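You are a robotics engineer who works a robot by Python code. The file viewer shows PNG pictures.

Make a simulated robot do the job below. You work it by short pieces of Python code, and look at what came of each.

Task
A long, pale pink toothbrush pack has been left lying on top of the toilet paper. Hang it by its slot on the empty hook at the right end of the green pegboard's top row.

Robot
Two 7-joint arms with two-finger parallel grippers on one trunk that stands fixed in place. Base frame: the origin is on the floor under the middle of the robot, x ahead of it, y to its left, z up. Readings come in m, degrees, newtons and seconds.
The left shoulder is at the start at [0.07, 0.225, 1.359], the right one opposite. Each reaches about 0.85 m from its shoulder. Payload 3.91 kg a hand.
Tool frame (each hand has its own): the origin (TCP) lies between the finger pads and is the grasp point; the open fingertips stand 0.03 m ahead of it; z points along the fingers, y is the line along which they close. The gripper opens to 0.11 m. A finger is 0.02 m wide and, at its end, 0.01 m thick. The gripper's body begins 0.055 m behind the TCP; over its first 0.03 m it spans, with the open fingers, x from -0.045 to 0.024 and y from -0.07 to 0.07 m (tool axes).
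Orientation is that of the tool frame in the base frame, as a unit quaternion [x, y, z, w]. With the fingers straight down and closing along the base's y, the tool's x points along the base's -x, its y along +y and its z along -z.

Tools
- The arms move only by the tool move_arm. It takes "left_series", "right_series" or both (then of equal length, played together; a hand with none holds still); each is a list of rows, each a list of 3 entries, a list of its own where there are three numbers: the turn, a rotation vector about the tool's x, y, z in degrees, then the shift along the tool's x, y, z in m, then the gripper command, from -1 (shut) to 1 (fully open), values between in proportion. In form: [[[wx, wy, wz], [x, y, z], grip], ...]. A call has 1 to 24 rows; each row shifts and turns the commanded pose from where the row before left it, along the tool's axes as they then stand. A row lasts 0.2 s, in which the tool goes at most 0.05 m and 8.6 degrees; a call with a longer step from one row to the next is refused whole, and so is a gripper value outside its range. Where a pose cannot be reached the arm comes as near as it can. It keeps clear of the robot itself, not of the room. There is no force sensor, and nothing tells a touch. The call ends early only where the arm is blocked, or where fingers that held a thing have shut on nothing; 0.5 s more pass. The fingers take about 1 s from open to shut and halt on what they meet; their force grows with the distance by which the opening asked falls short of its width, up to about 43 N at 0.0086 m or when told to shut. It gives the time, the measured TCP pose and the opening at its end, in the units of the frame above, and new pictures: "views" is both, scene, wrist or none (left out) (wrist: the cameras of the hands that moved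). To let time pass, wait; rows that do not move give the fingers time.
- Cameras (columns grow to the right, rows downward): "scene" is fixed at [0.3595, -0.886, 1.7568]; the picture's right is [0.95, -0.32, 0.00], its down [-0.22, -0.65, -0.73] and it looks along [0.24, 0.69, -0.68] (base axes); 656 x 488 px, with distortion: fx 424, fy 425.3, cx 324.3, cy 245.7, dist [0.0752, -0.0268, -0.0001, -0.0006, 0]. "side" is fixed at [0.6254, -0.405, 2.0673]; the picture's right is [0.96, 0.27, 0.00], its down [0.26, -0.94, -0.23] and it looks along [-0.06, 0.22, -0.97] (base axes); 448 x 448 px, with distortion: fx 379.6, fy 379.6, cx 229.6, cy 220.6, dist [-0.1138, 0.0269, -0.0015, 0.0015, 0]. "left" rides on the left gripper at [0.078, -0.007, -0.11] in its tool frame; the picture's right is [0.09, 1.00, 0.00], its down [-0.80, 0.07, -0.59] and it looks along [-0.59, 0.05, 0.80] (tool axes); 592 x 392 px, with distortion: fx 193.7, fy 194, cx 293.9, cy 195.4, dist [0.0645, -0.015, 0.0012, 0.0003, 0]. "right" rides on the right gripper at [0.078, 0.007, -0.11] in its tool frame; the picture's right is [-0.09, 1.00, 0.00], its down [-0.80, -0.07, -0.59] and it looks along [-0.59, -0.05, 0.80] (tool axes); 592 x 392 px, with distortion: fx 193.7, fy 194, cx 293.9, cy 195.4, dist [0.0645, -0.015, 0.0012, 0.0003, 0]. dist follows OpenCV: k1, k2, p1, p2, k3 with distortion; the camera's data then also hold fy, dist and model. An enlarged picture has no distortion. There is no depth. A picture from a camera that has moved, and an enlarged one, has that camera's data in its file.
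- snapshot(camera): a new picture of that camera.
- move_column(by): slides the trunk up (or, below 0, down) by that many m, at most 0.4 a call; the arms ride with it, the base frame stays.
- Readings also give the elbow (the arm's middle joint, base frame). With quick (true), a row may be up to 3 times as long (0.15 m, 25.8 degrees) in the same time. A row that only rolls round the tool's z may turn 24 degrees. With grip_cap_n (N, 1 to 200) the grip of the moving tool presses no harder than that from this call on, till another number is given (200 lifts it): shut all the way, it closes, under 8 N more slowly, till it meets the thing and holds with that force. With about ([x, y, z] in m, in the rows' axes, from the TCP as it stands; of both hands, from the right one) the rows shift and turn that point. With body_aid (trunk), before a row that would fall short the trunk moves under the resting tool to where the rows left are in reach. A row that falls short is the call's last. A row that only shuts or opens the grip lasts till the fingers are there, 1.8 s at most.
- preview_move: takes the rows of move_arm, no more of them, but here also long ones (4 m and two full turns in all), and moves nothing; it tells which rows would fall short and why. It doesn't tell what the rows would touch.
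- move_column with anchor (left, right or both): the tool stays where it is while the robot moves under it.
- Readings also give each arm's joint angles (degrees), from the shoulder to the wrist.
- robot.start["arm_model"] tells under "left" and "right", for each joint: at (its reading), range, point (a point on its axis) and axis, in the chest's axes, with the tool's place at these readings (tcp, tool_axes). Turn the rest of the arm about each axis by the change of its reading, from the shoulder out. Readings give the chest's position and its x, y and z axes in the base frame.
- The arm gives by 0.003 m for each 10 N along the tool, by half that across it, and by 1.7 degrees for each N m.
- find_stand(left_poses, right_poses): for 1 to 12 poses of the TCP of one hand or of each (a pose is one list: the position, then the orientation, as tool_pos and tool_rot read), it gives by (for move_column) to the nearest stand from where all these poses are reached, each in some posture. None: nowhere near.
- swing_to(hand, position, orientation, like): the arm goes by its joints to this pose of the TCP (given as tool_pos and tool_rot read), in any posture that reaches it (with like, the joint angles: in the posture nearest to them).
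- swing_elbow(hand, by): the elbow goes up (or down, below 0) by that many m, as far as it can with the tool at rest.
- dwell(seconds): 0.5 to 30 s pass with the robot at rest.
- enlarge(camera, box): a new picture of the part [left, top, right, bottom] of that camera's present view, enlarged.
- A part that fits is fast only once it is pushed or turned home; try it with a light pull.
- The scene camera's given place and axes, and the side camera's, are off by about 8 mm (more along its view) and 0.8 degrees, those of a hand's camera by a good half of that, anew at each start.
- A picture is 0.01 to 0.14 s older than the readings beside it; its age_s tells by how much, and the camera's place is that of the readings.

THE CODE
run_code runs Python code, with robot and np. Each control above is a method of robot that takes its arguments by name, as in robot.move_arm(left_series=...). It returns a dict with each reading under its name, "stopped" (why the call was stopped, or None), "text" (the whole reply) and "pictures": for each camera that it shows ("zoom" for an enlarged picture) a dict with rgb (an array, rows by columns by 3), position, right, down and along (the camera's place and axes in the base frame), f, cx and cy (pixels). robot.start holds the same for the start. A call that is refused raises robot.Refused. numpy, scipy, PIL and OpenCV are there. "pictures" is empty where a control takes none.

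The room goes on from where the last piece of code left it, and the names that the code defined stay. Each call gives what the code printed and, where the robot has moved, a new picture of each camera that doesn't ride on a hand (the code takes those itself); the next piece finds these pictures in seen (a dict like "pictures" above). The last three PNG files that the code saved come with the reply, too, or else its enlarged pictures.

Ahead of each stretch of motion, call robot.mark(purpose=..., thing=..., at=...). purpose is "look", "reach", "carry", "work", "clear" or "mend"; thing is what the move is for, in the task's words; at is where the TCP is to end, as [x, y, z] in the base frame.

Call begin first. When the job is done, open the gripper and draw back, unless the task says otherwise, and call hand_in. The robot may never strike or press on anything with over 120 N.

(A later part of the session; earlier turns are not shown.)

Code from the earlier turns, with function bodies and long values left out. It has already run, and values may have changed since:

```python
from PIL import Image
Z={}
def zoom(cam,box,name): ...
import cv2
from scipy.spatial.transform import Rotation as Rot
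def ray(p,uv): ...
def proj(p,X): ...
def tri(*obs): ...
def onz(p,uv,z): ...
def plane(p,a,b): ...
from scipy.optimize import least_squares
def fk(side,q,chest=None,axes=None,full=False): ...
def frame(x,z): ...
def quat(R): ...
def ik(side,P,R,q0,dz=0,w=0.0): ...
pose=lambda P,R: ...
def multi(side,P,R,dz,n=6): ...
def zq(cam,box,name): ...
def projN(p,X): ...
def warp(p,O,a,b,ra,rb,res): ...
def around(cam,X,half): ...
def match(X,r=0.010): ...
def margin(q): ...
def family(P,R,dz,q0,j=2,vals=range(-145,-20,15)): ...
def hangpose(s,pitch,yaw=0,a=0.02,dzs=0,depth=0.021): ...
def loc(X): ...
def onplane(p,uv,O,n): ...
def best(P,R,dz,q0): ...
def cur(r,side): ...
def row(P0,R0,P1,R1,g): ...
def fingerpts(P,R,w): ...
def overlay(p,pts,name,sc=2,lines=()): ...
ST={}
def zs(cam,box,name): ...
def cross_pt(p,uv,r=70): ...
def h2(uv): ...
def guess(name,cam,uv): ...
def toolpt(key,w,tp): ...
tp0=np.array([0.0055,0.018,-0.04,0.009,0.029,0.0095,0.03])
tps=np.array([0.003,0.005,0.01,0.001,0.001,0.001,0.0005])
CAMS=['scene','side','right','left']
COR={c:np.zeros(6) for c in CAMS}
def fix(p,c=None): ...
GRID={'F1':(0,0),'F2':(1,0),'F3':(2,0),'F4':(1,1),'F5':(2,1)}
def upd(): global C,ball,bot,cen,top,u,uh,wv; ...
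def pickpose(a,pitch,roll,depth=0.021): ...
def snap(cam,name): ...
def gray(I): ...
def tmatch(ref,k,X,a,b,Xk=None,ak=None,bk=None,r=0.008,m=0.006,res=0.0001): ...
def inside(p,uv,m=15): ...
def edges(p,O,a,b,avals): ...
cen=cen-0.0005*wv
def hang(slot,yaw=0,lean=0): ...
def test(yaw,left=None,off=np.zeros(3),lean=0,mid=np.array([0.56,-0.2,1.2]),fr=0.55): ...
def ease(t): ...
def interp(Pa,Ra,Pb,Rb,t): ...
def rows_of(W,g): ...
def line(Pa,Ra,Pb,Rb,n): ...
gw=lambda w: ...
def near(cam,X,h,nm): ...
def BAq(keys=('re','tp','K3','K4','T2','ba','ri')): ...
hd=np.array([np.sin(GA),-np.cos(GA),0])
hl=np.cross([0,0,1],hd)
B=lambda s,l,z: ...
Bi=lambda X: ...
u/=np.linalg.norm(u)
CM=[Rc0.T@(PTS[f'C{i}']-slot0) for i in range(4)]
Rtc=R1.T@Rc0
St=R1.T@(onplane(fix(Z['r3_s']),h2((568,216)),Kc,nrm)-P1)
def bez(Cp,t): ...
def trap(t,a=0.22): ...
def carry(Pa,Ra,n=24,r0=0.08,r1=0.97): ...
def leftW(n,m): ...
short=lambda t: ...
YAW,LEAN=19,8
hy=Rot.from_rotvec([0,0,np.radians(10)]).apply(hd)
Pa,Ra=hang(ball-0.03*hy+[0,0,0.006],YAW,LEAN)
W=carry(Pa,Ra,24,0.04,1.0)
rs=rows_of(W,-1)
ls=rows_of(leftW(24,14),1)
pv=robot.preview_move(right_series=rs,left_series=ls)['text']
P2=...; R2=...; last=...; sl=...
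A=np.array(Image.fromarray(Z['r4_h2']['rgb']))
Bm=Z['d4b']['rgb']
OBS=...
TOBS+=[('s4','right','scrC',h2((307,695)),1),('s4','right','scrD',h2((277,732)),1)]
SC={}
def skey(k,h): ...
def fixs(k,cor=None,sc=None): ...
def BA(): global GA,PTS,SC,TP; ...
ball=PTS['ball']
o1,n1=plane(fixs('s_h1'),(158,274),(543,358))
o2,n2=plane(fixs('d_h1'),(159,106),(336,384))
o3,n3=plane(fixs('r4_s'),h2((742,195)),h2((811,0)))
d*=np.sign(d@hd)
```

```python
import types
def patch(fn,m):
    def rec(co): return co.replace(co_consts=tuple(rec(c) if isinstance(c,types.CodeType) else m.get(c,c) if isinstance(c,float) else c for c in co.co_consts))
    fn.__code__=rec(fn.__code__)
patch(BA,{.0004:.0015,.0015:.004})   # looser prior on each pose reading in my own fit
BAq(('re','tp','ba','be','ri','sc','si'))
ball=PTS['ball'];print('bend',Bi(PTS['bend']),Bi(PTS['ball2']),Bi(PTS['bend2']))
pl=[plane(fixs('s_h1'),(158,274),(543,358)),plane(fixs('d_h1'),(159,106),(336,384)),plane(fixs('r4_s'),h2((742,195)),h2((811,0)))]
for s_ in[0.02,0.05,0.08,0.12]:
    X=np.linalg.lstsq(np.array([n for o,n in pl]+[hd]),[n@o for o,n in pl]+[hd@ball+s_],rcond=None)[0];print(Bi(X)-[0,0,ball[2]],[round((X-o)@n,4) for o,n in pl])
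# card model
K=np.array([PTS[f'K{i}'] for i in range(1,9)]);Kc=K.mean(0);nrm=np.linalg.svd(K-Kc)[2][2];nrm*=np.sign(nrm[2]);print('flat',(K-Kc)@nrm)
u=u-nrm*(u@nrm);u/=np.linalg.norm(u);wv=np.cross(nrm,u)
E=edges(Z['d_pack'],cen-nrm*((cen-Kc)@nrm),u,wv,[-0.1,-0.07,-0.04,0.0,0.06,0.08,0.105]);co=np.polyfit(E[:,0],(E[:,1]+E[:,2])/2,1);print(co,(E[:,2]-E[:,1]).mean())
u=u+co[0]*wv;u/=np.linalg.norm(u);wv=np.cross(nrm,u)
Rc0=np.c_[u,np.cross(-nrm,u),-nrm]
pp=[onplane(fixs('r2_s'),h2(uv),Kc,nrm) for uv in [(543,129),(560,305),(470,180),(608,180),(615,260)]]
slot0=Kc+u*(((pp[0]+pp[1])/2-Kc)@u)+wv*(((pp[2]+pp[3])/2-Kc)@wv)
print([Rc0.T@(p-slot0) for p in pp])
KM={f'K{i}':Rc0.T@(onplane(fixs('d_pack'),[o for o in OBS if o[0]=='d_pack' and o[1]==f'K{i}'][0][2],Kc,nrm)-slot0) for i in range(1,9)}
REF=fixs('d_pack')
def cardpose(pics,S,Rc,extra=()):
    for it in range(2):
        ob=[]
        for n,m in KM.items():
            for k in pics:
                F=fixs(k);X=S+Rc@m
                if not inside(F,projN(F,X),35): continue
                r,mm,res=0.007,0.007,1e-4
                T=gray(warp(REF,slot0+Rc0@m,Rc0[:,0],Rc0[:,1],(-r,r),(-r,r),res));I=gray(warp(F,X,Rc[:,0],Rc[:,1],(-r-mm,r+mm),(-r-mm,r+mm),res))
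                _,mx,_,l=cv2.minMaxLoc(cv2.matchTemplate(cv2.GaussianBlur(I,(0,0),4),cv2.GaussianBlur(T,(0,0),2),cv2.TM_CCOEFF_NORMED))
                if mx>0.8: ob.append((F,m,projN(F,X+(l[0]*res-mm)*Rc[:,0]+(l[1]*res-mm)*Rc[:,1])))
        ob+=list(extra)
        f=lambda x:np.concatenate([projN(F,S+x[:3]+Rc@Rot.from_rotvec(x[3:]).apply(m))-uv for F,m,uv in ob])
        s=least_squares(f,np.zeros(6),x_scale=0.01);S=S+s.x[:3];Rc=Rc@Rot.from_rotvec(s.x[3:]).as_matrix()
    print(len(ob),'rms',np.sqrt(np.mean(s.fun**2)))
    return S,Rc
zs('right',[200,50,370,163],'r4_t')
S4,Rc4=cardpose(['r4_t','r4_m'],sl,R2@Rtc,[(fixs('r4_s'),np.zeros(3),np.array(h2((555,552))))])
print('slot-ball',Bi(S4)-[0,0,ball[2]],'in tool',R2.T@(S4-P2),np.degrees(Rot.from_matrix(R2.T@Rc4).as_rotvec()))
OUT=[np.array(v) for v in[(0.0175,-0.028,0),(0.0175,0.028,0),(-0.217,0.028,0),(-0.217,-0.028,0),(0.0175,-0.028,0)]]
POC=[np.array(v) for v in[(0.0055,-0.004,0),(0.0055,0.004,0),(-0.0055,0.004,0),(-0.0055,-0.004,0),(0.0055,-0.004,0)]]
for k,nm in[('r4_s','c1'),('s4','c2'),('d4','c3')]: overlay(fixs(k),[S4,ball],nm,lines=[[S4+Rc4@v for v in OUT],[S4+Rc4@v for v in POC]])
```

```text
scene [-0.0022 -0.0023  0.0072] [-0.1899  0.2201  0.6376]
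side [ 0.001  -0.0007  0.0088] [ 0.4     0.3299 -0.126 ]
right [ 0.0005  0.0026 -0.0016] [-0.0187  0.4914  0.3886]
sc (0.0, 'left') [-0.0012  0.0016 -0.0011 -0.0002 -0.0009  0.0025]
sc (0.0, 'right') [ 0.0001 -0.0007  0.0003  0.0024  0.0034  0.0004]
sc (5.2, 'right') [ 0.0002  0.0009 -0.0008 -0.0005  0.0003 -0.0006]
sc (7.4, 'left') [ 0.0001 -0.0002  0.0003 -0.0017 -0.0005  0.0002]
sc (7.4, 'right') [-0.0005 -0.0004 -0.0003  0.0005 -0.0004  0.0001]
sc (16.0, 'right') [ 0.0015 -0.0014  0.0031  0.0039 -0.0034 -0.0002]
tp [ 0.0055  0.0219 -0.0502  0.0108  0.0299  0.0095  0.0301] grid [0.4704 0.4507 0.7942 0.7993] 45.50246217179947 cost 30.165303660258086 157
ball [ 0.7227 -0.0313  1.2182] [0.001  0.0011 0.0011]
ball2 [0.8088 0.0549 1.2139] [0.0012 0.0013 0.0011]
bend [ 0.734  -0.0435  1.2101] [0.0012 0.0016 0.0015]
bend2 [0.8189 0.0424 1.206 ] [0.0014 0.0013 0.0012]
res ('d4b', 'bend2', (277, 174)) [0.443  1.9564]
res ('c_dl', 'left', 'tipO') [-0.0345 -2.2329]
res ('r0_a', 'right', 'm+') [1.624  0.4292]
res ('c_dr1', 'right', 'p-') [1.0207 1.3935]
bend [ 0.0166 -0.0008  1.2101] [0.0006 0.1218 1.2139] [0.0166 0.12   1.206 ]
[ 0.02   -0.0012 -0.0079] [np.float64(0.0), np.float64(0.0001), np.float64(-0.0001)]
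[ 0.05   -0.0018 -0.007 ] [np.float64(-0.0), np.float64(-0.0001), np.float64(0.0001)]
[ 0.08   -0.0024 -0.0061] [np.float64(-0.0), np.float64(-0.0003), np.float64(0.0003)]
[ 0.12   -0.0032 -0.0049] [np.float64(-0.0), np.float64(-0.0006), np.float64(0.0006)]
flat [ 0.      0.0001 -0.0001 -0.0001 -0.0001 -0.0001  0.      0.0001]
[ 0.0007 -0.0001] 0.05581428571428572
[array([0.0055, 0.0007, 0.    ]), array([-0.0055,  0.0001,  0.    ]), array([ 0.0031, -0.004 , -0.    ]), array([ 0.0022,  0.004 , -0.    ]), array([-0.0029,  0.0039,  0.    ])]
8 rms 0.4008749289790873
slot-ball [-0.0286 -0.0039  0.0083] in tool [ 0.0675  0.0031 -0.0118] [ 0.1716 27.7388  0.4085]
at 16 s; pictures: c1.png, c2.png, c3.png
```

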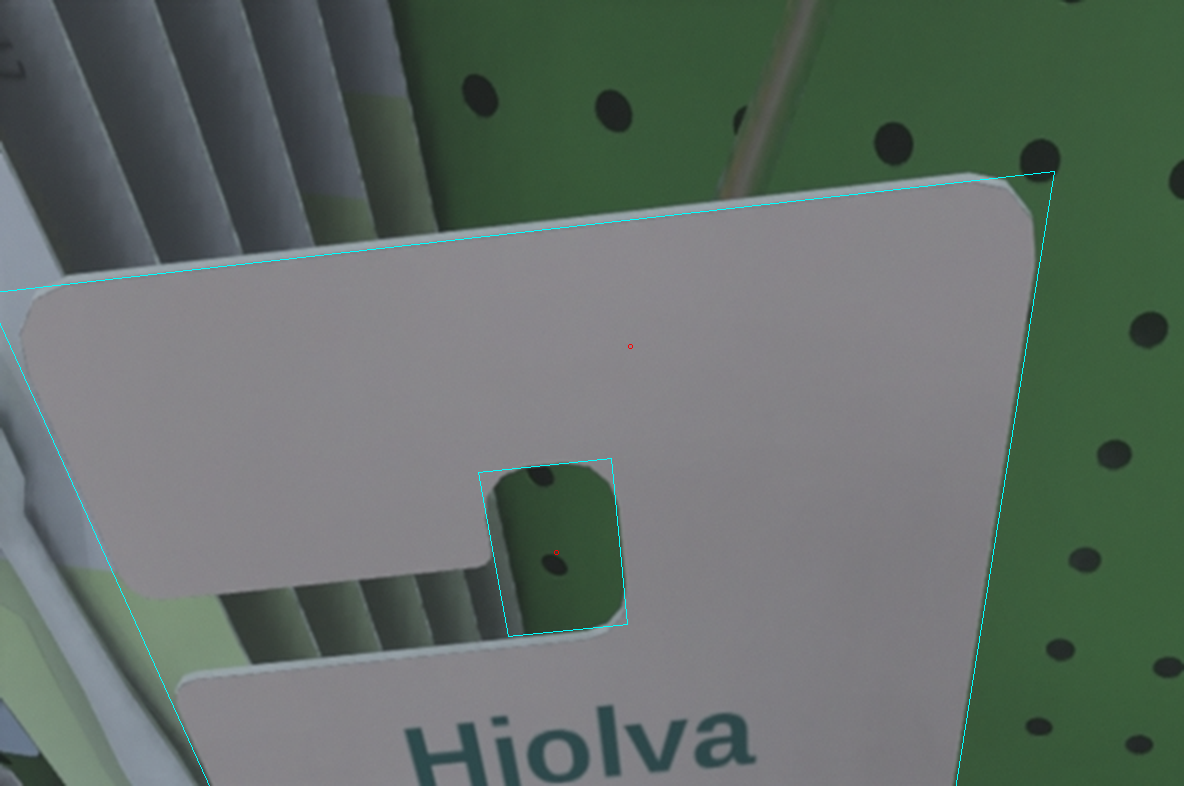

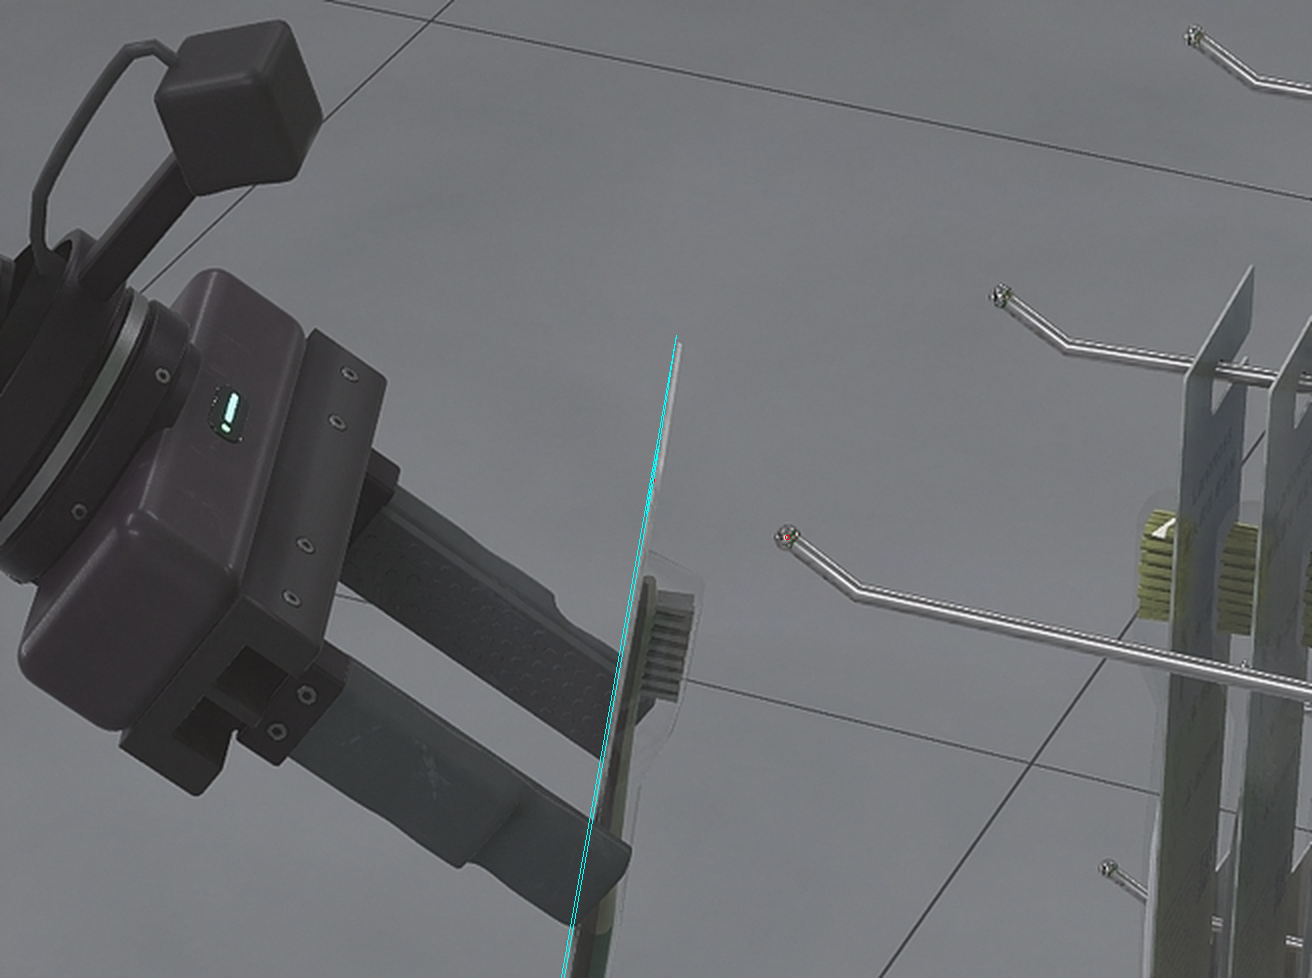

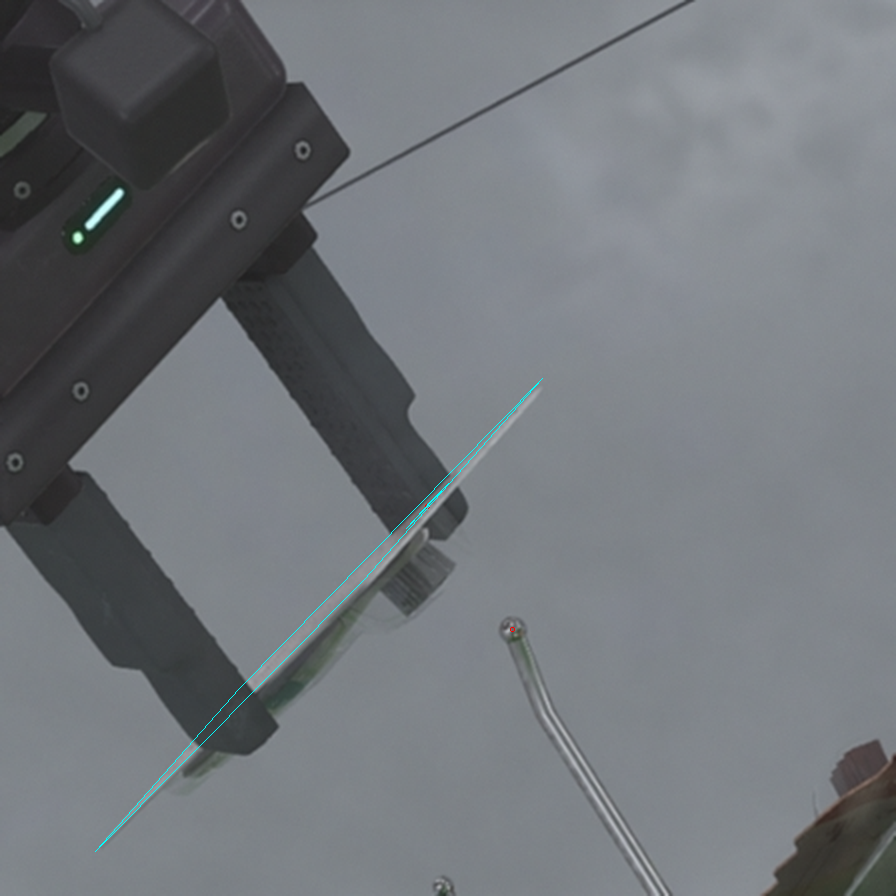

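```python
def target(S,Rc,Snew,Rnew=None):
    # tool pose (in reading coordinates) that takes the card from (S,Rc) to (Snew,Rnew)
    P,R=cur(last,'right');D=np.eye(3) if Rnew is None else Rnew@Rc.T
    return Snew+D@(P-S),D@R
def cardR(yaw,lean): return frame([0,0,1],Rot.from_rotvec([0,0,np.radians(yaw)]).apply(hd))@Rot.from_rotvec([0,-np.radians(lean),0]).as_matrix()
H=lambda s,l,z: ball+s*hd+l*hl+[0,0,z]
print(np.degrees(Rot.from_matrix(cardR(19,8).T@Rc4).as_rotvec()))
S5=ball-Rc4@np.array([-0.0008,0,0.0065])
T5=target(S4,Rc4,S5)
W=line(P2,R2,*T5,4)
for y2 in[19,14,10,6]:
    W2=W+[target(S4,Rc4,H(0.017,-0.001,-0.008)),target(S4,Rc4,H(0.07,-0.002,-0.009),cardR(y2,0)),target(S4,Rc4,H(0.03,-0.01,0.01),cardR(y2,0))]
    print(y2,short(robot.preview_move(right_series=rows_of(W2,-1))['text']))
robot.mark(purpose='carry',thing='pale pink toothbrush pack',at=[float(v) for v in T5[0]])
last=robot.move_arm(right_series=rows_of(W,-1));print(last['text'])
P3,R3=cur(last,'right');print('err',P3-T5[0],np.degrees(Rot.from_matrix(T5[1].T@R3).as_rotvec()))
def look(tag,S,Rc):
    SC[(round(last['t'],1),'right')]=SC[(16.0,'right')]
    zs('right',[200,50,370,163],'rt'+tag);zs('right',[230,130,370,223],'rm'+tag);zs('right',[230,40,330,106],'rs'+tag)
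    S,Rc=cardpose(['rt'+tag,'rm'+tag],S,Rc)
    print('slot-ball',Bi(S)-[0,0,ball[2]],'ball in card',Rc.T@(ball-S))
    near('scene',S,55,'s'+tag);near('side',S,37,'d'+tag)
    for k,nm in[('rs'+tag,'c1'),('s'+tag,'c2'),('d'+tag,'c3')]: overlay(fixs(k),[S,ball]+[S+Rc@v for v in OUT],nm,lines=[[S+Rc@v for v in POC]] if k[0]=='r' else [])
    return S,Rc
S5,Rc5=look('5',S5,Rc4)
```

```text
[ 0.217  -0.0977  0.4898]
19 every row is in reach
14 every row is in reach
10 every row is in reach
6 every row is in reach
t: 17.3
left_tool_pos: [0.5883, 0.3425, 1.3306]
left_tool_rot: [-0.156, 0.942, -0.284, 0.087]
left_gripper_width: 0.1101
left_joint angles: [136.9, 51.4, -129.1, 70.4, -70.5, 51.0, 134.8]
left_elbow: [0.2156, 0.4487, 1.4952]
right_tool_pos: [0.6914, -0.0123, 1.1565]
right_tool_rot: [0.869, -0.197, 0.443, 0.101]
right_gripper_width: 0.0555
right_joint angles: [105.2, -11.6, -124.1, 57.2, -71.5, -21.8, 6.6]
right_elbow: [0.3552, -0.1453, 1.4242]
right joints allow a turn about the tool's z of: [350.0, -80.0]
trunk travel left (down, up): [-0.854, 0.086]
chest position: [0.0078, 0.0028, 1.3596]
chest axes: [[1.0, 0.0, -0.0047], [0.0, 1.0, -0.0023], [0.0047, 0.0023, 1.0]]
err [ 0.0001  0.0005 -0.0018] [-0.1106 -0.1278 -0.0849]
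7 rms 0.1386164932582859
slot-ball [-0.007  -0.0014  0.0003] ball in card [0.0007 0.001  0.007 ]
at 17 s; pictures: scene, side, c1.png, c2.png, c3.png
```

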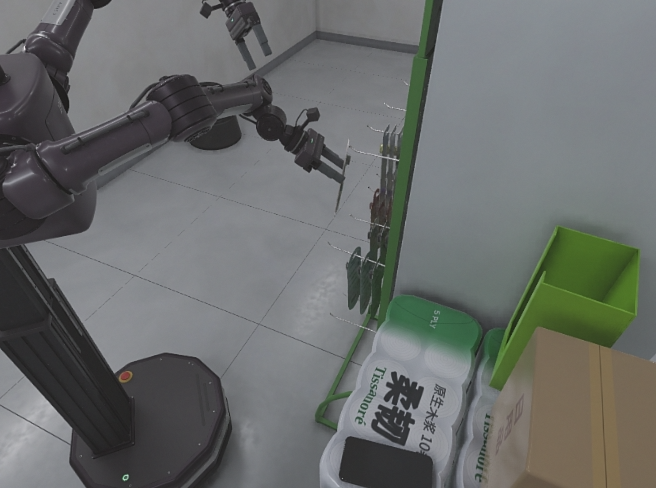

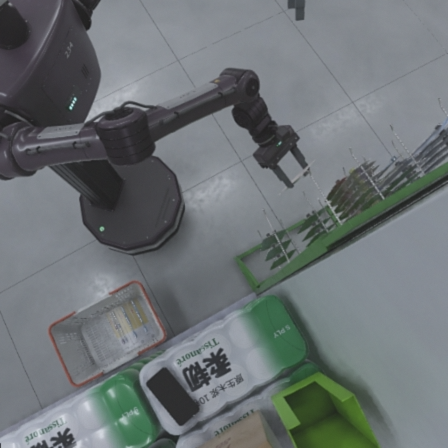

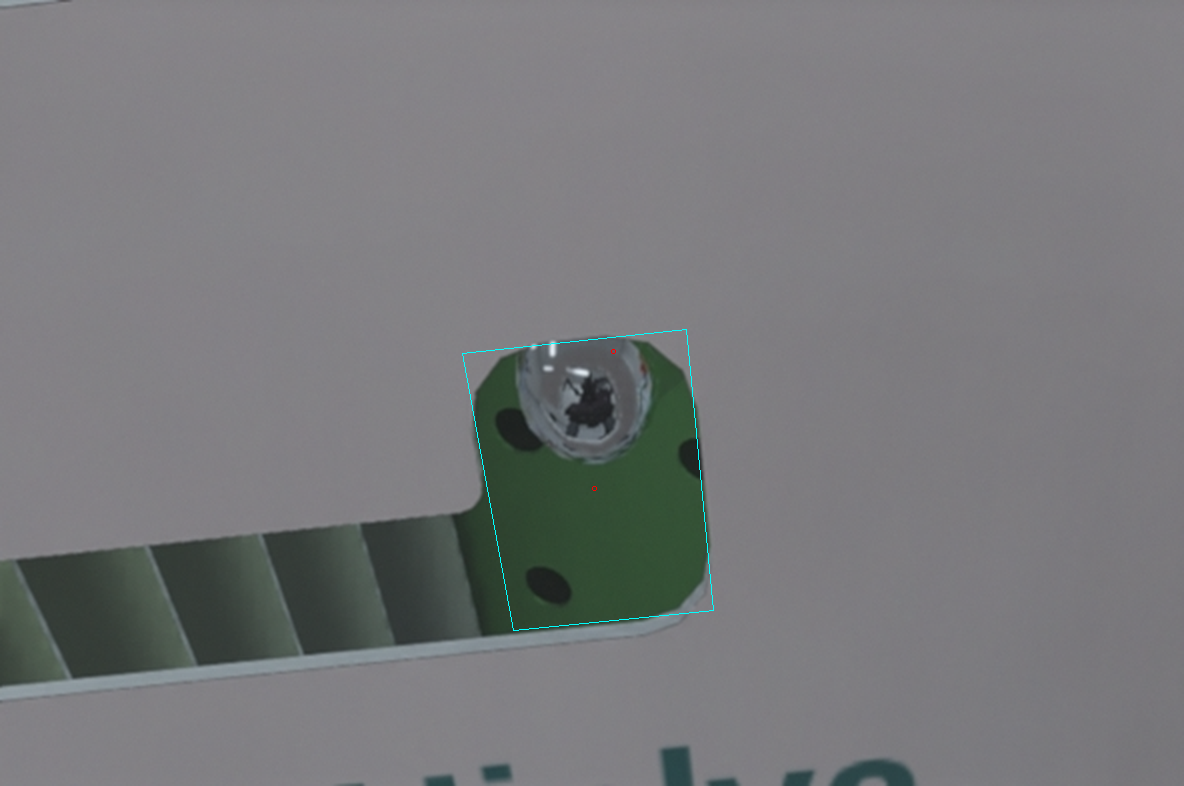

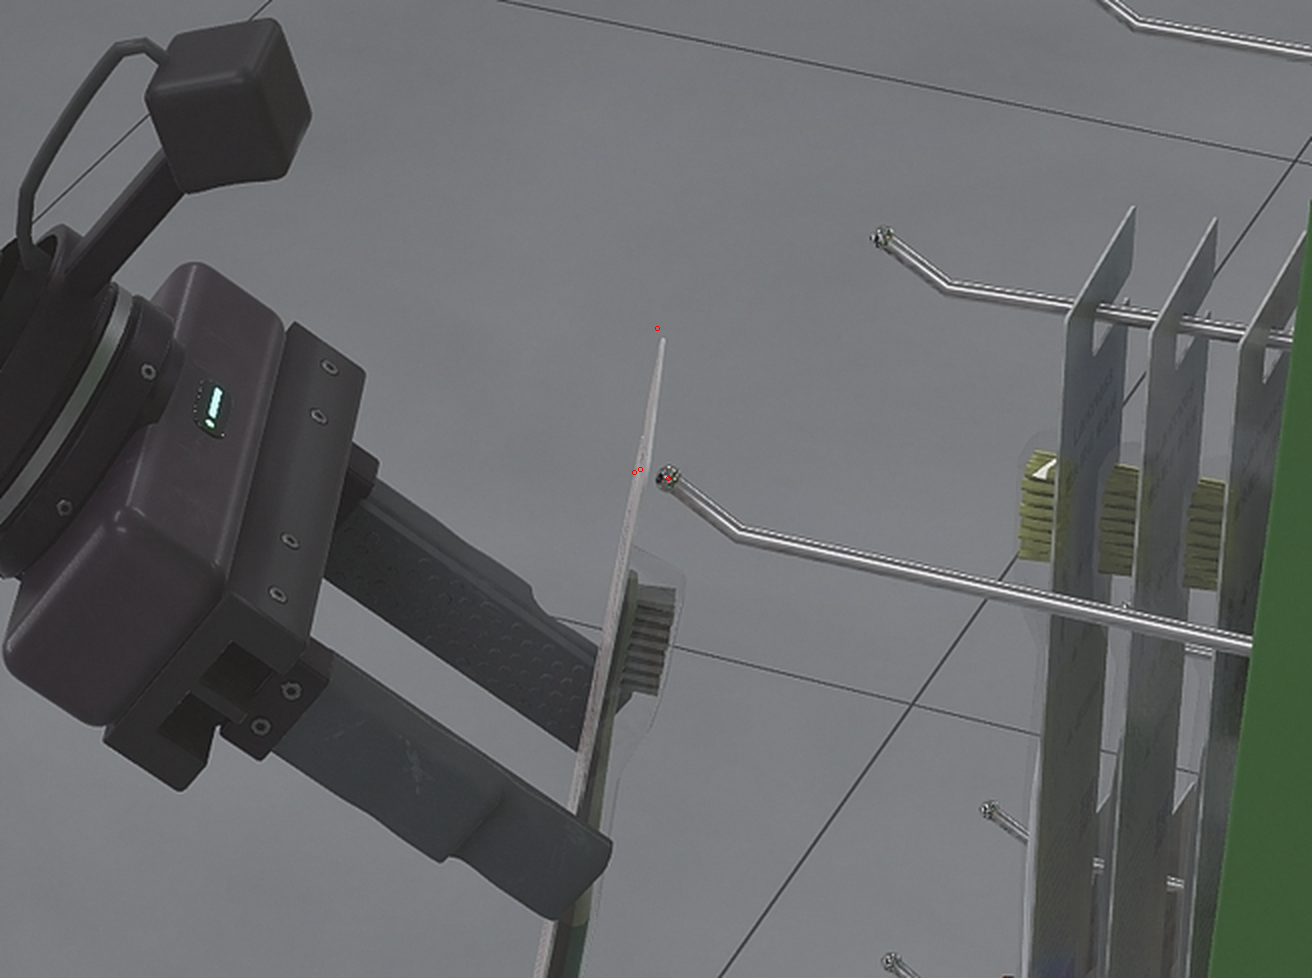

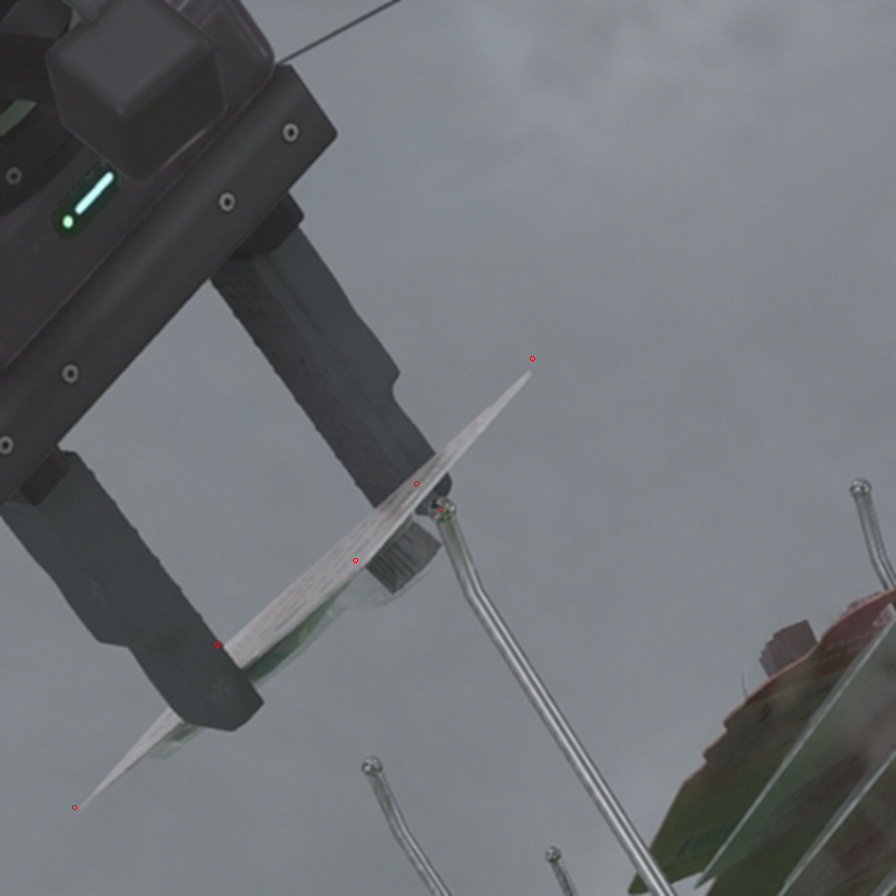

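```python
bv=onplane(fixs('rs5'),h2((584,382)),S5+Rc5[:,2]*0.006,Rc5[:,2]);bc=Rc5.T@(bv-S5);print('ball in card',bc)
S5t=ball-Rc5@bc;print(Bi(S5t)-[0,0,ball[2]])
pts=[ball-Rc5@np.array([-0.0003,0,0.004]),ball-Rc5@np.array([-0.0003,0,0.001]),ball-Rc5@np.array([0.0,-0.0003,-0.002]),H(0.006,0,-0.0028),H(0.011,-0.0004,-0.0053),H(0.016,-0.0007,-0.0076),H(0.020,-0.0009,-0.008),H(0.022,-0.001,-0.008)]
W=[cur(last,'right')]+[target(S5t,Rc5,p) for p in pts]
robot.mark(purpose='carry',thing='pale pink toothbrush pack',at=[float(v) for v in W[-1][0]])
last=robot.move_arm(right_series=rows_of(W,-1));print(last['text'])
P3,R3=cur(last,'right');print('err',P3-W[-1][0],np.degrees(Rot.from_matrix(W[-1][1].T@R3).as_rotvec()))
S6,Rc6=look('6',pts[-1],Rc5)
overlay(fixs('rt6'),[S6,ball,PTS['bend']],'c1')
```

```text
ball in card [ 0.0003 -0.0002  0.006 ]
[-0.0056 -0.0022  0.0006]
t: 19.1
left_tool_pos: [0.5886, 0.3422, 1.3304]
left_tool_rot: [-0.156, 0.942, -0.284, 0.087]
left_gripper_width: 0.1101
left_joint angles: [136.9, 51.5, -129.1, 70.4, -70.4, 51.0, 134.8]
left_elbow: [0.2135, 0.4505, 1.4966]
right_tool_pos: [0.7123, -0.0322, 1.1488]
right_tool_rot: [0.868, -0.2, 0.442, 0.102]
right_gripper_width: 0.0555
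right_joint angles: [102.2, -9.0, -122.6, 53.8, -68.8, -24.4, 1.0]
right_elbow: [0.3563, -0.1596, 1.4102]
right joints allow a turn about the tool's z of: [350.0, -180.0]
trunk travel left (down, up): [-0.854, 0.086]
chest position: [0.0082, 0.0024, 1.3599]
chest axes: [[1.0, 0.0, -0.005], [0.0, 1.0, -0.002], [0.005, 0.002, 1.0]]
err [ 0.0005 -0.0014  0.0009] [-0.2861 -0.061   0.259 ]
6 rms 0.1587224354158317
slot-ball [ 0.0225 -0.0006 -0.0074] ball in card [ 0.0043 -0.008  -0.0219]
at 19 s; pictures: scene, side, c2.png, c3.png, c1.png
```

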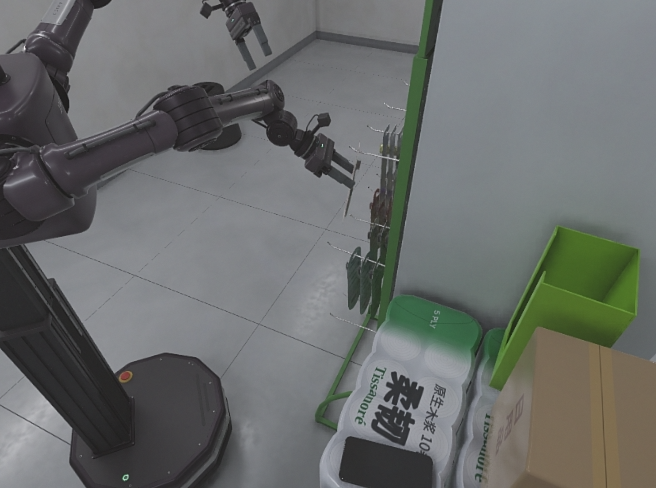

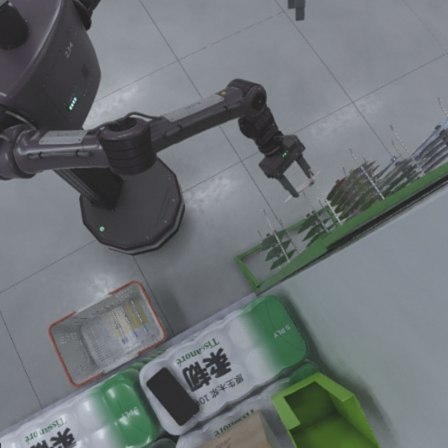

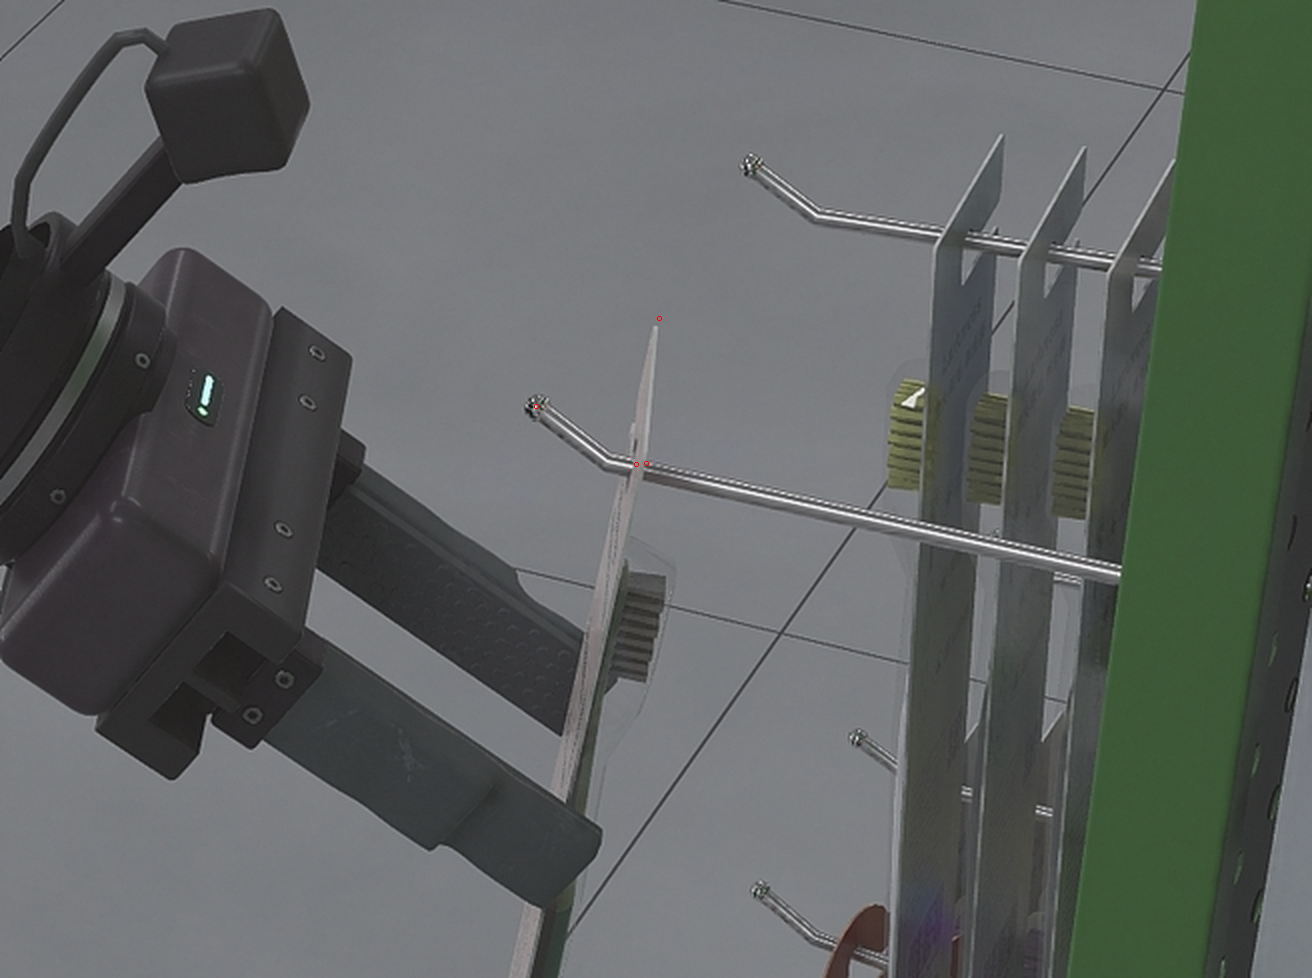

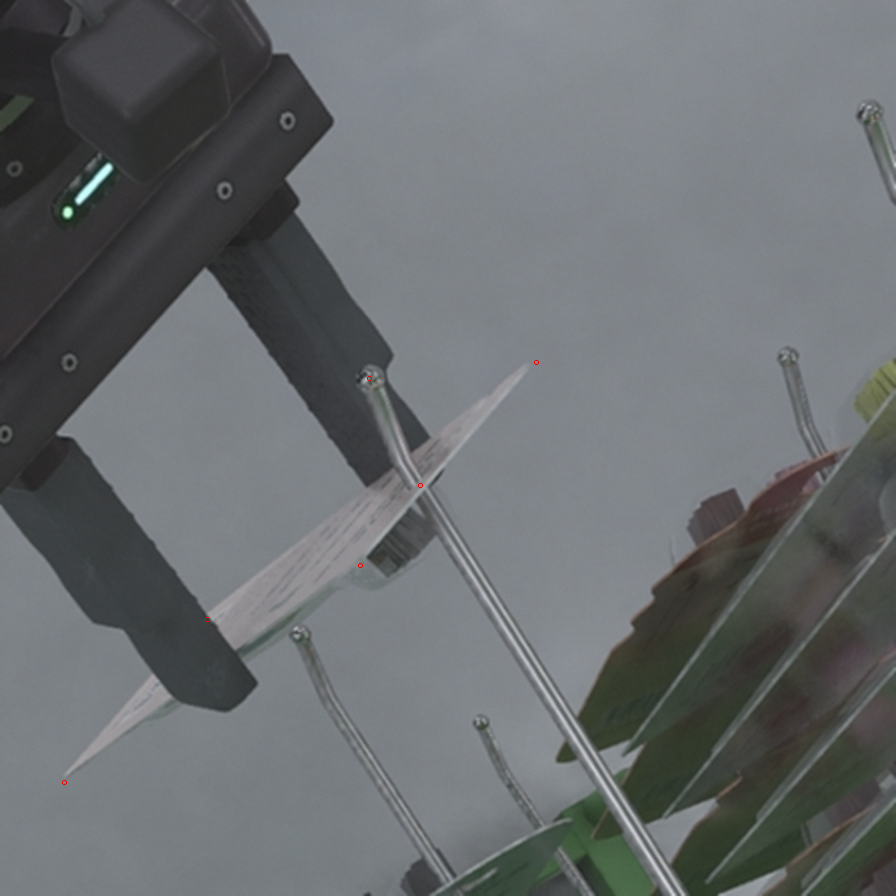

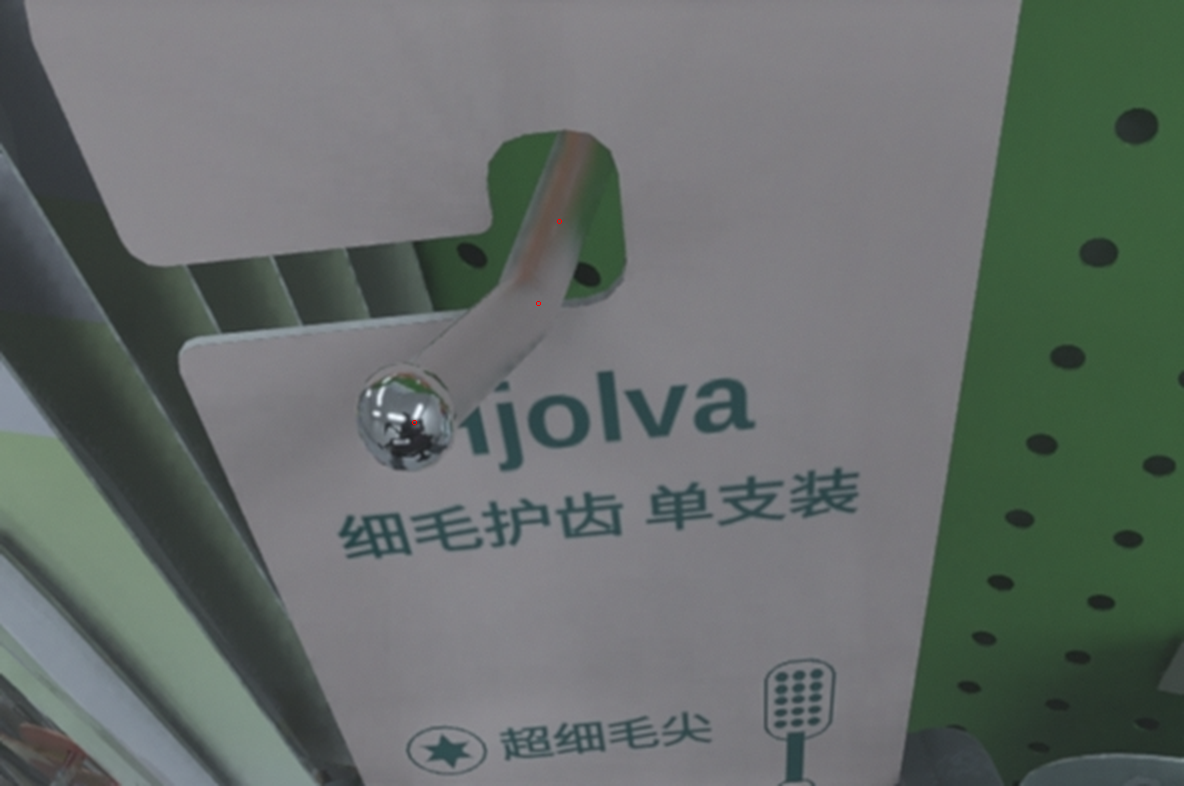

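```python
S6t=S6-0.0008*hd-0.0003*hl
def slide(y2,s2=0.068,n=9):
    W=[cur(last,'right')];Re=cardR(y2,2)
    for i in range(1,n+1):
        t=ease(i/n);s_=0.022+(s2-0.022)*t
        z=-0.0079+0.03*(s_-0.02)-0.0025*ease(max(0,(i/n-0.5)*2))
        Sx=H(s_,-0.001-0.018*(s_-0.02),z);Rx=interp(S6t,Rc6,S6t,Re,t)[1]
        W.append(target(S6t,Rc6,Sx,Rx))
    return W,Sx,Rx
for y2 in[0,3,6,9]:
    W,Sx,Rx=slide(y2);Pe,Re=W[-1]
    Rb=Rot.from_rotvec([0,0,np.radians(20-y2)]).as_matrix()@Re
    print(y2,short(robot.preview_move(right_series=rows_of(W+[(Pe-0.03*hd,Re),(Pe-0.12*hd-0.03*hl,Rb)],-1))['text']),'ball in tool',Re.T@(ball-Pe),ik('right',Pe,Re,np.array(last['right_joint angles']),0,0.02)[0].round())
```

```text
0 every row is in reach ball in tool [ 0.0413  0.0013 -0.0762] [ 82. -21. -79.   8. -41. -68. -51.]
3 every row is in reach ball in tool [ 0.0414 -0.0023 -0.0761] [ 84. -21. -88.   8. -51. -60. -40.]
6 every row is in reach ball in tool [ 0.0416 -0.0058 -0.0758] [  85.  -21. -101.   10.  -60.  -47.  -28.]
9 every row is in reach ball in tool [ 0.0419 -0.0094 -0.0754] [  89.  -21. -122.   16.  -66.  -30.  -13.]
at 19 s; pictures: scene, side
```

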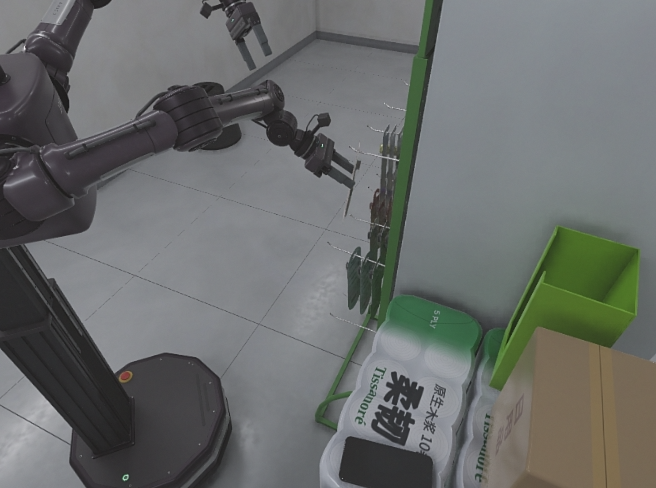

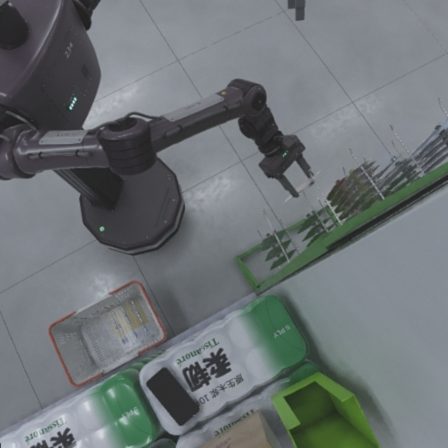

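```python
W,Sx,Rx=slide(9,0.066,10)
robot.mark(purpose='carry',thing='pale pink toothbrush pack',at=[float(v) for v in W[-1][0]])
last=robot.move_arm(right_series=rows_of(W,-1));print(last['text'])
P3,R3=cur(last,'right');print('err',P3-W[-1][0],np.degrees(Rot.from_matrix(W[-1][1].T@R3).as_rotvec()))
S7,Rc7=look('7',Sx,Rx)
overlay(fixs('rt7'),[S7,ball,PTS['bend']],'c1')
```

```text
t: 22.3
left_tool_pos: [0.5887, 0.342, 1.3305]
left_tool_rot: [-0.156, 0.942, -0.284, 0.087]
left_gripper_width: 0.1101
left_joint angles: [136.7, 51.7, -128.9, 70.8, -70.2, 50.7, 135.0]
left_elbow: [0.2142, 0.4505, 1.4956]
right_tool_pos: [0.7506, -0.0647, 1.1449]
right_tool_rot: [0.823, -0.266, 0.476, 0.16]
right_gripper_width: 0.0555
right_joint angles: [89.5, -15.4, -111.2, 25.6, -67.5, -40.7, -14.2]
right_elbow: [0.3559, -0.1278, 1.3504]
right joints allow a turn about the tool's z of: [330.0, -80.0]
trunk travel left (down, up): [-0.854, 0.086]
chest position: [0.0067, 0.0025, 1.3608]
chest axes: [[1.0, 0.0, -0.0051], [0.0, 1.0, -0.002], [0.0051, 0.002, 1.0]]
err [-0.0007 -0.0004  0.0005] [ 0.017   0.1213 -0.0495]
5 rms 0.16928516412868697
slot-ball [ 0.0668 -0.0027 -0.0074] ball in card [ 0.0053 -0.0134 -0.0657]
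at 22 s; pictures: scene, side, c2.png, c3.png, c1.png
```

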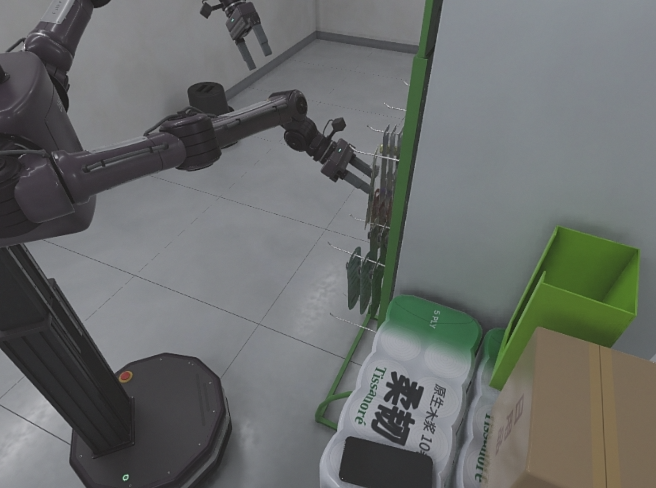

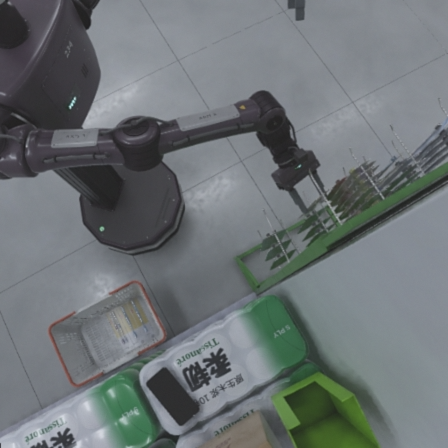

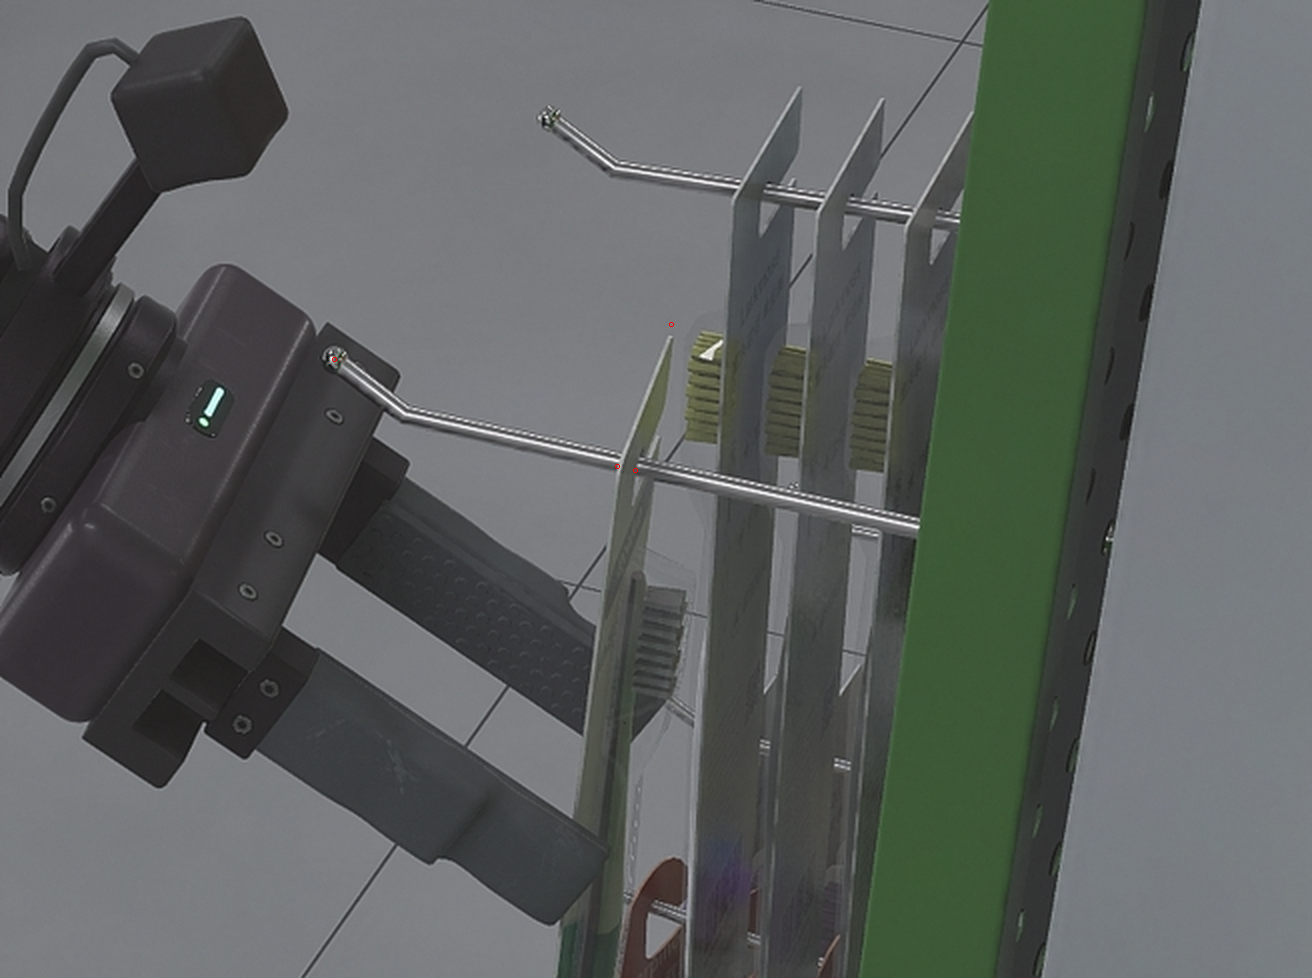

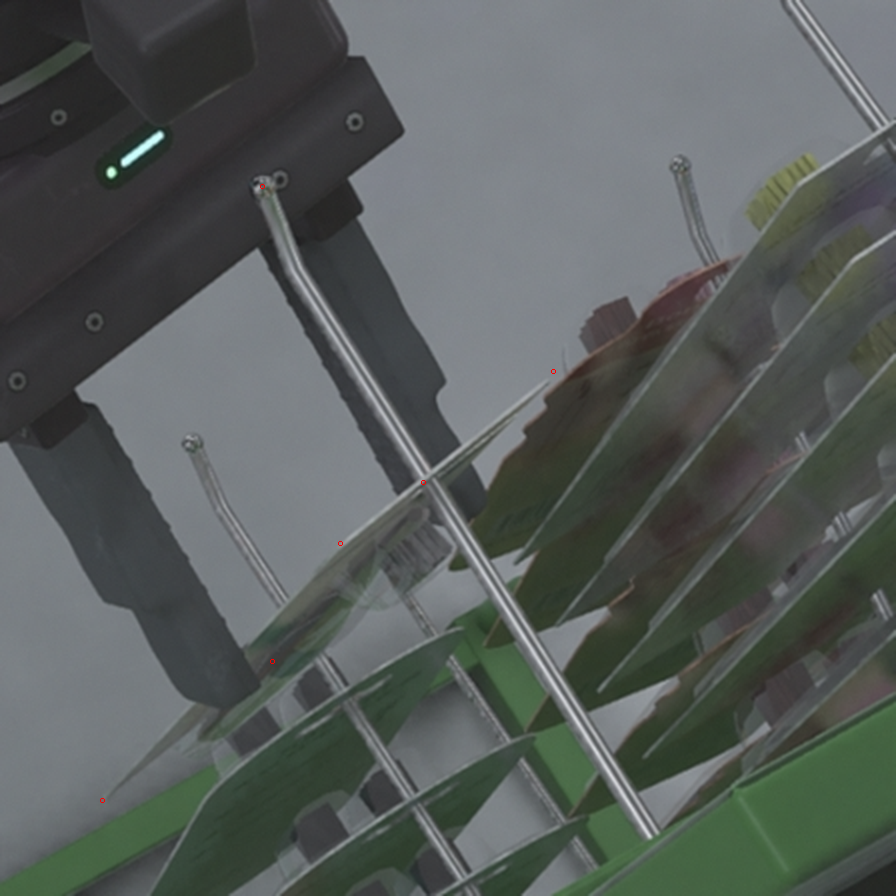

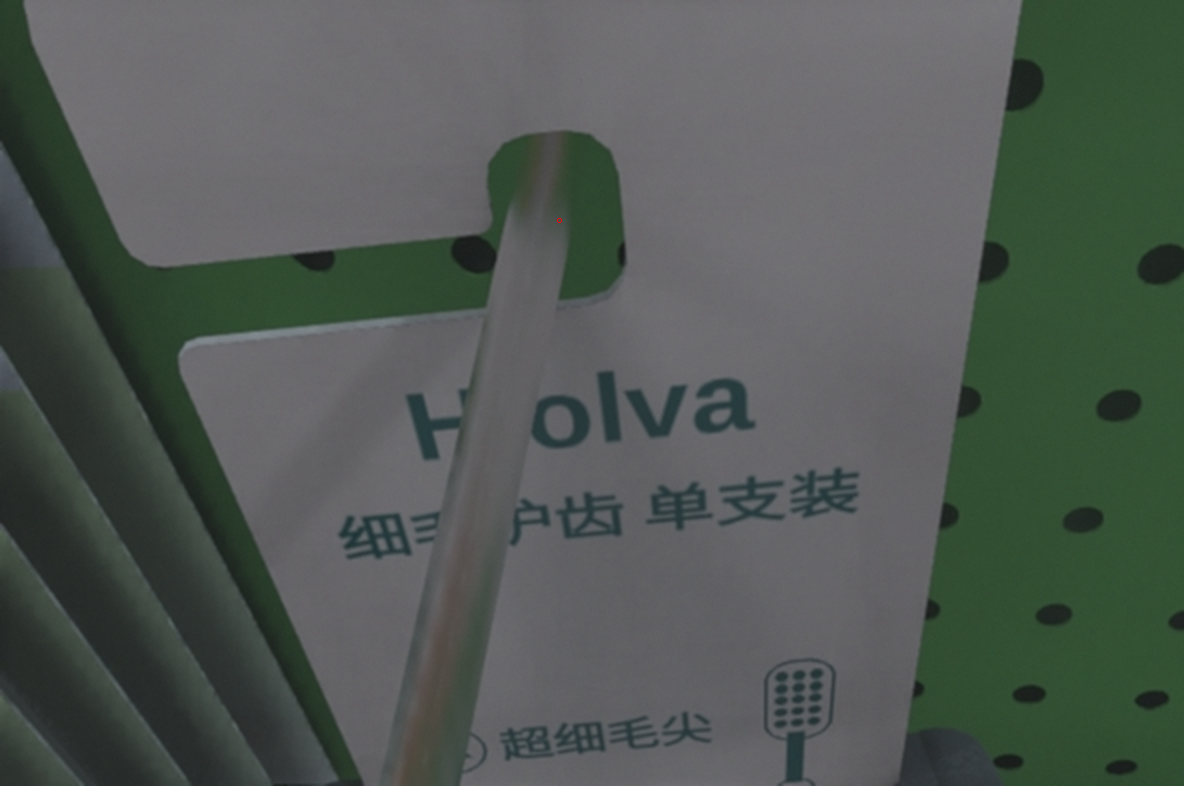

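```python
P3,R3=cur(last,'right');Pe=P3+0.0006*hl+[0,0,-0.0018]
robot.mark(purpose='carry',thing='pale pink toothbrush pack',at=[float(v) for v in Pe])
last=robot.move_arm(right_series=rows_of(line(P3,R3,Pe,R3,1),-1))
P3,R3=cur(last,'right')
Pb=P3-0.14*hd-0.04*hl
robot.mark(purpose='clear',thing='pale pink toothbrush pack',at=[float(v) for v in Pb])
last=robot.move_arm(right_series=[[[0,0,0],[0,0,0],gw(0.084)]]);print(last['text'])
overlay(fix(zs('right',[150,0,450,199],'r8')),[],'c1');overlay(fix(near('scene',S7-[0,0,0.08],100,'s8')),[],'c2')
P3,R3=cur(last,'right');Rb=Rot.from_rotvec([0,0,np.radians(14)]).as_matrix()@R3
bk=-cardR(9,0)[:,2]
WB=[(bez([P3,P3+0.07*bk,Pb],ease(i/8)),interp(P3,R3,Pb,Rb,ease(i/8))[1]) for i in range(9)]
print(robot.preview_move(right_series=rows_of(WB,gw(0.084)))['text'])
```

```text
t: 23.9
left_tool_pos: [0.5888, 0.3423, 1.3305]
left_tool_rot: [-0.156, 0.942, -0.284, 0.087]
left_gripper_width: 0.1101
left_joint angles: [136.7, 51.7, -128.9, 70.7, -70.2, 50.7, 134.9]
left_elbow: [0.2142, 0.4505, 1.4956]
right_tool_pos: [0.7519, -0.0645, 1.142]
right_tool_rot: [0.823, -0.265, 0.476, 0.162]
right_gripper_width: 0.0842
right_joint angles: [89.0, -15.8, -111.3, 24.6, -67.0, -40.6, -14.8]
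right_elbow: [0.3536, -0.1244, 1.3504]
right joints allow a turn about the tool's z of: [330.0, -80.0]
trunk travel left (down, up): [-0.854, 0.086]
chest position: [0.0066, 0.0027, 1.3608]
chest axes: [[1.0, 0.0, -0.005], [0.0, 1.0, -0.0022], [0.005, 0.0022, 1.0]]
every row is in reach
at 24 s; pictures: scene, side, c1.png, c2.png
```

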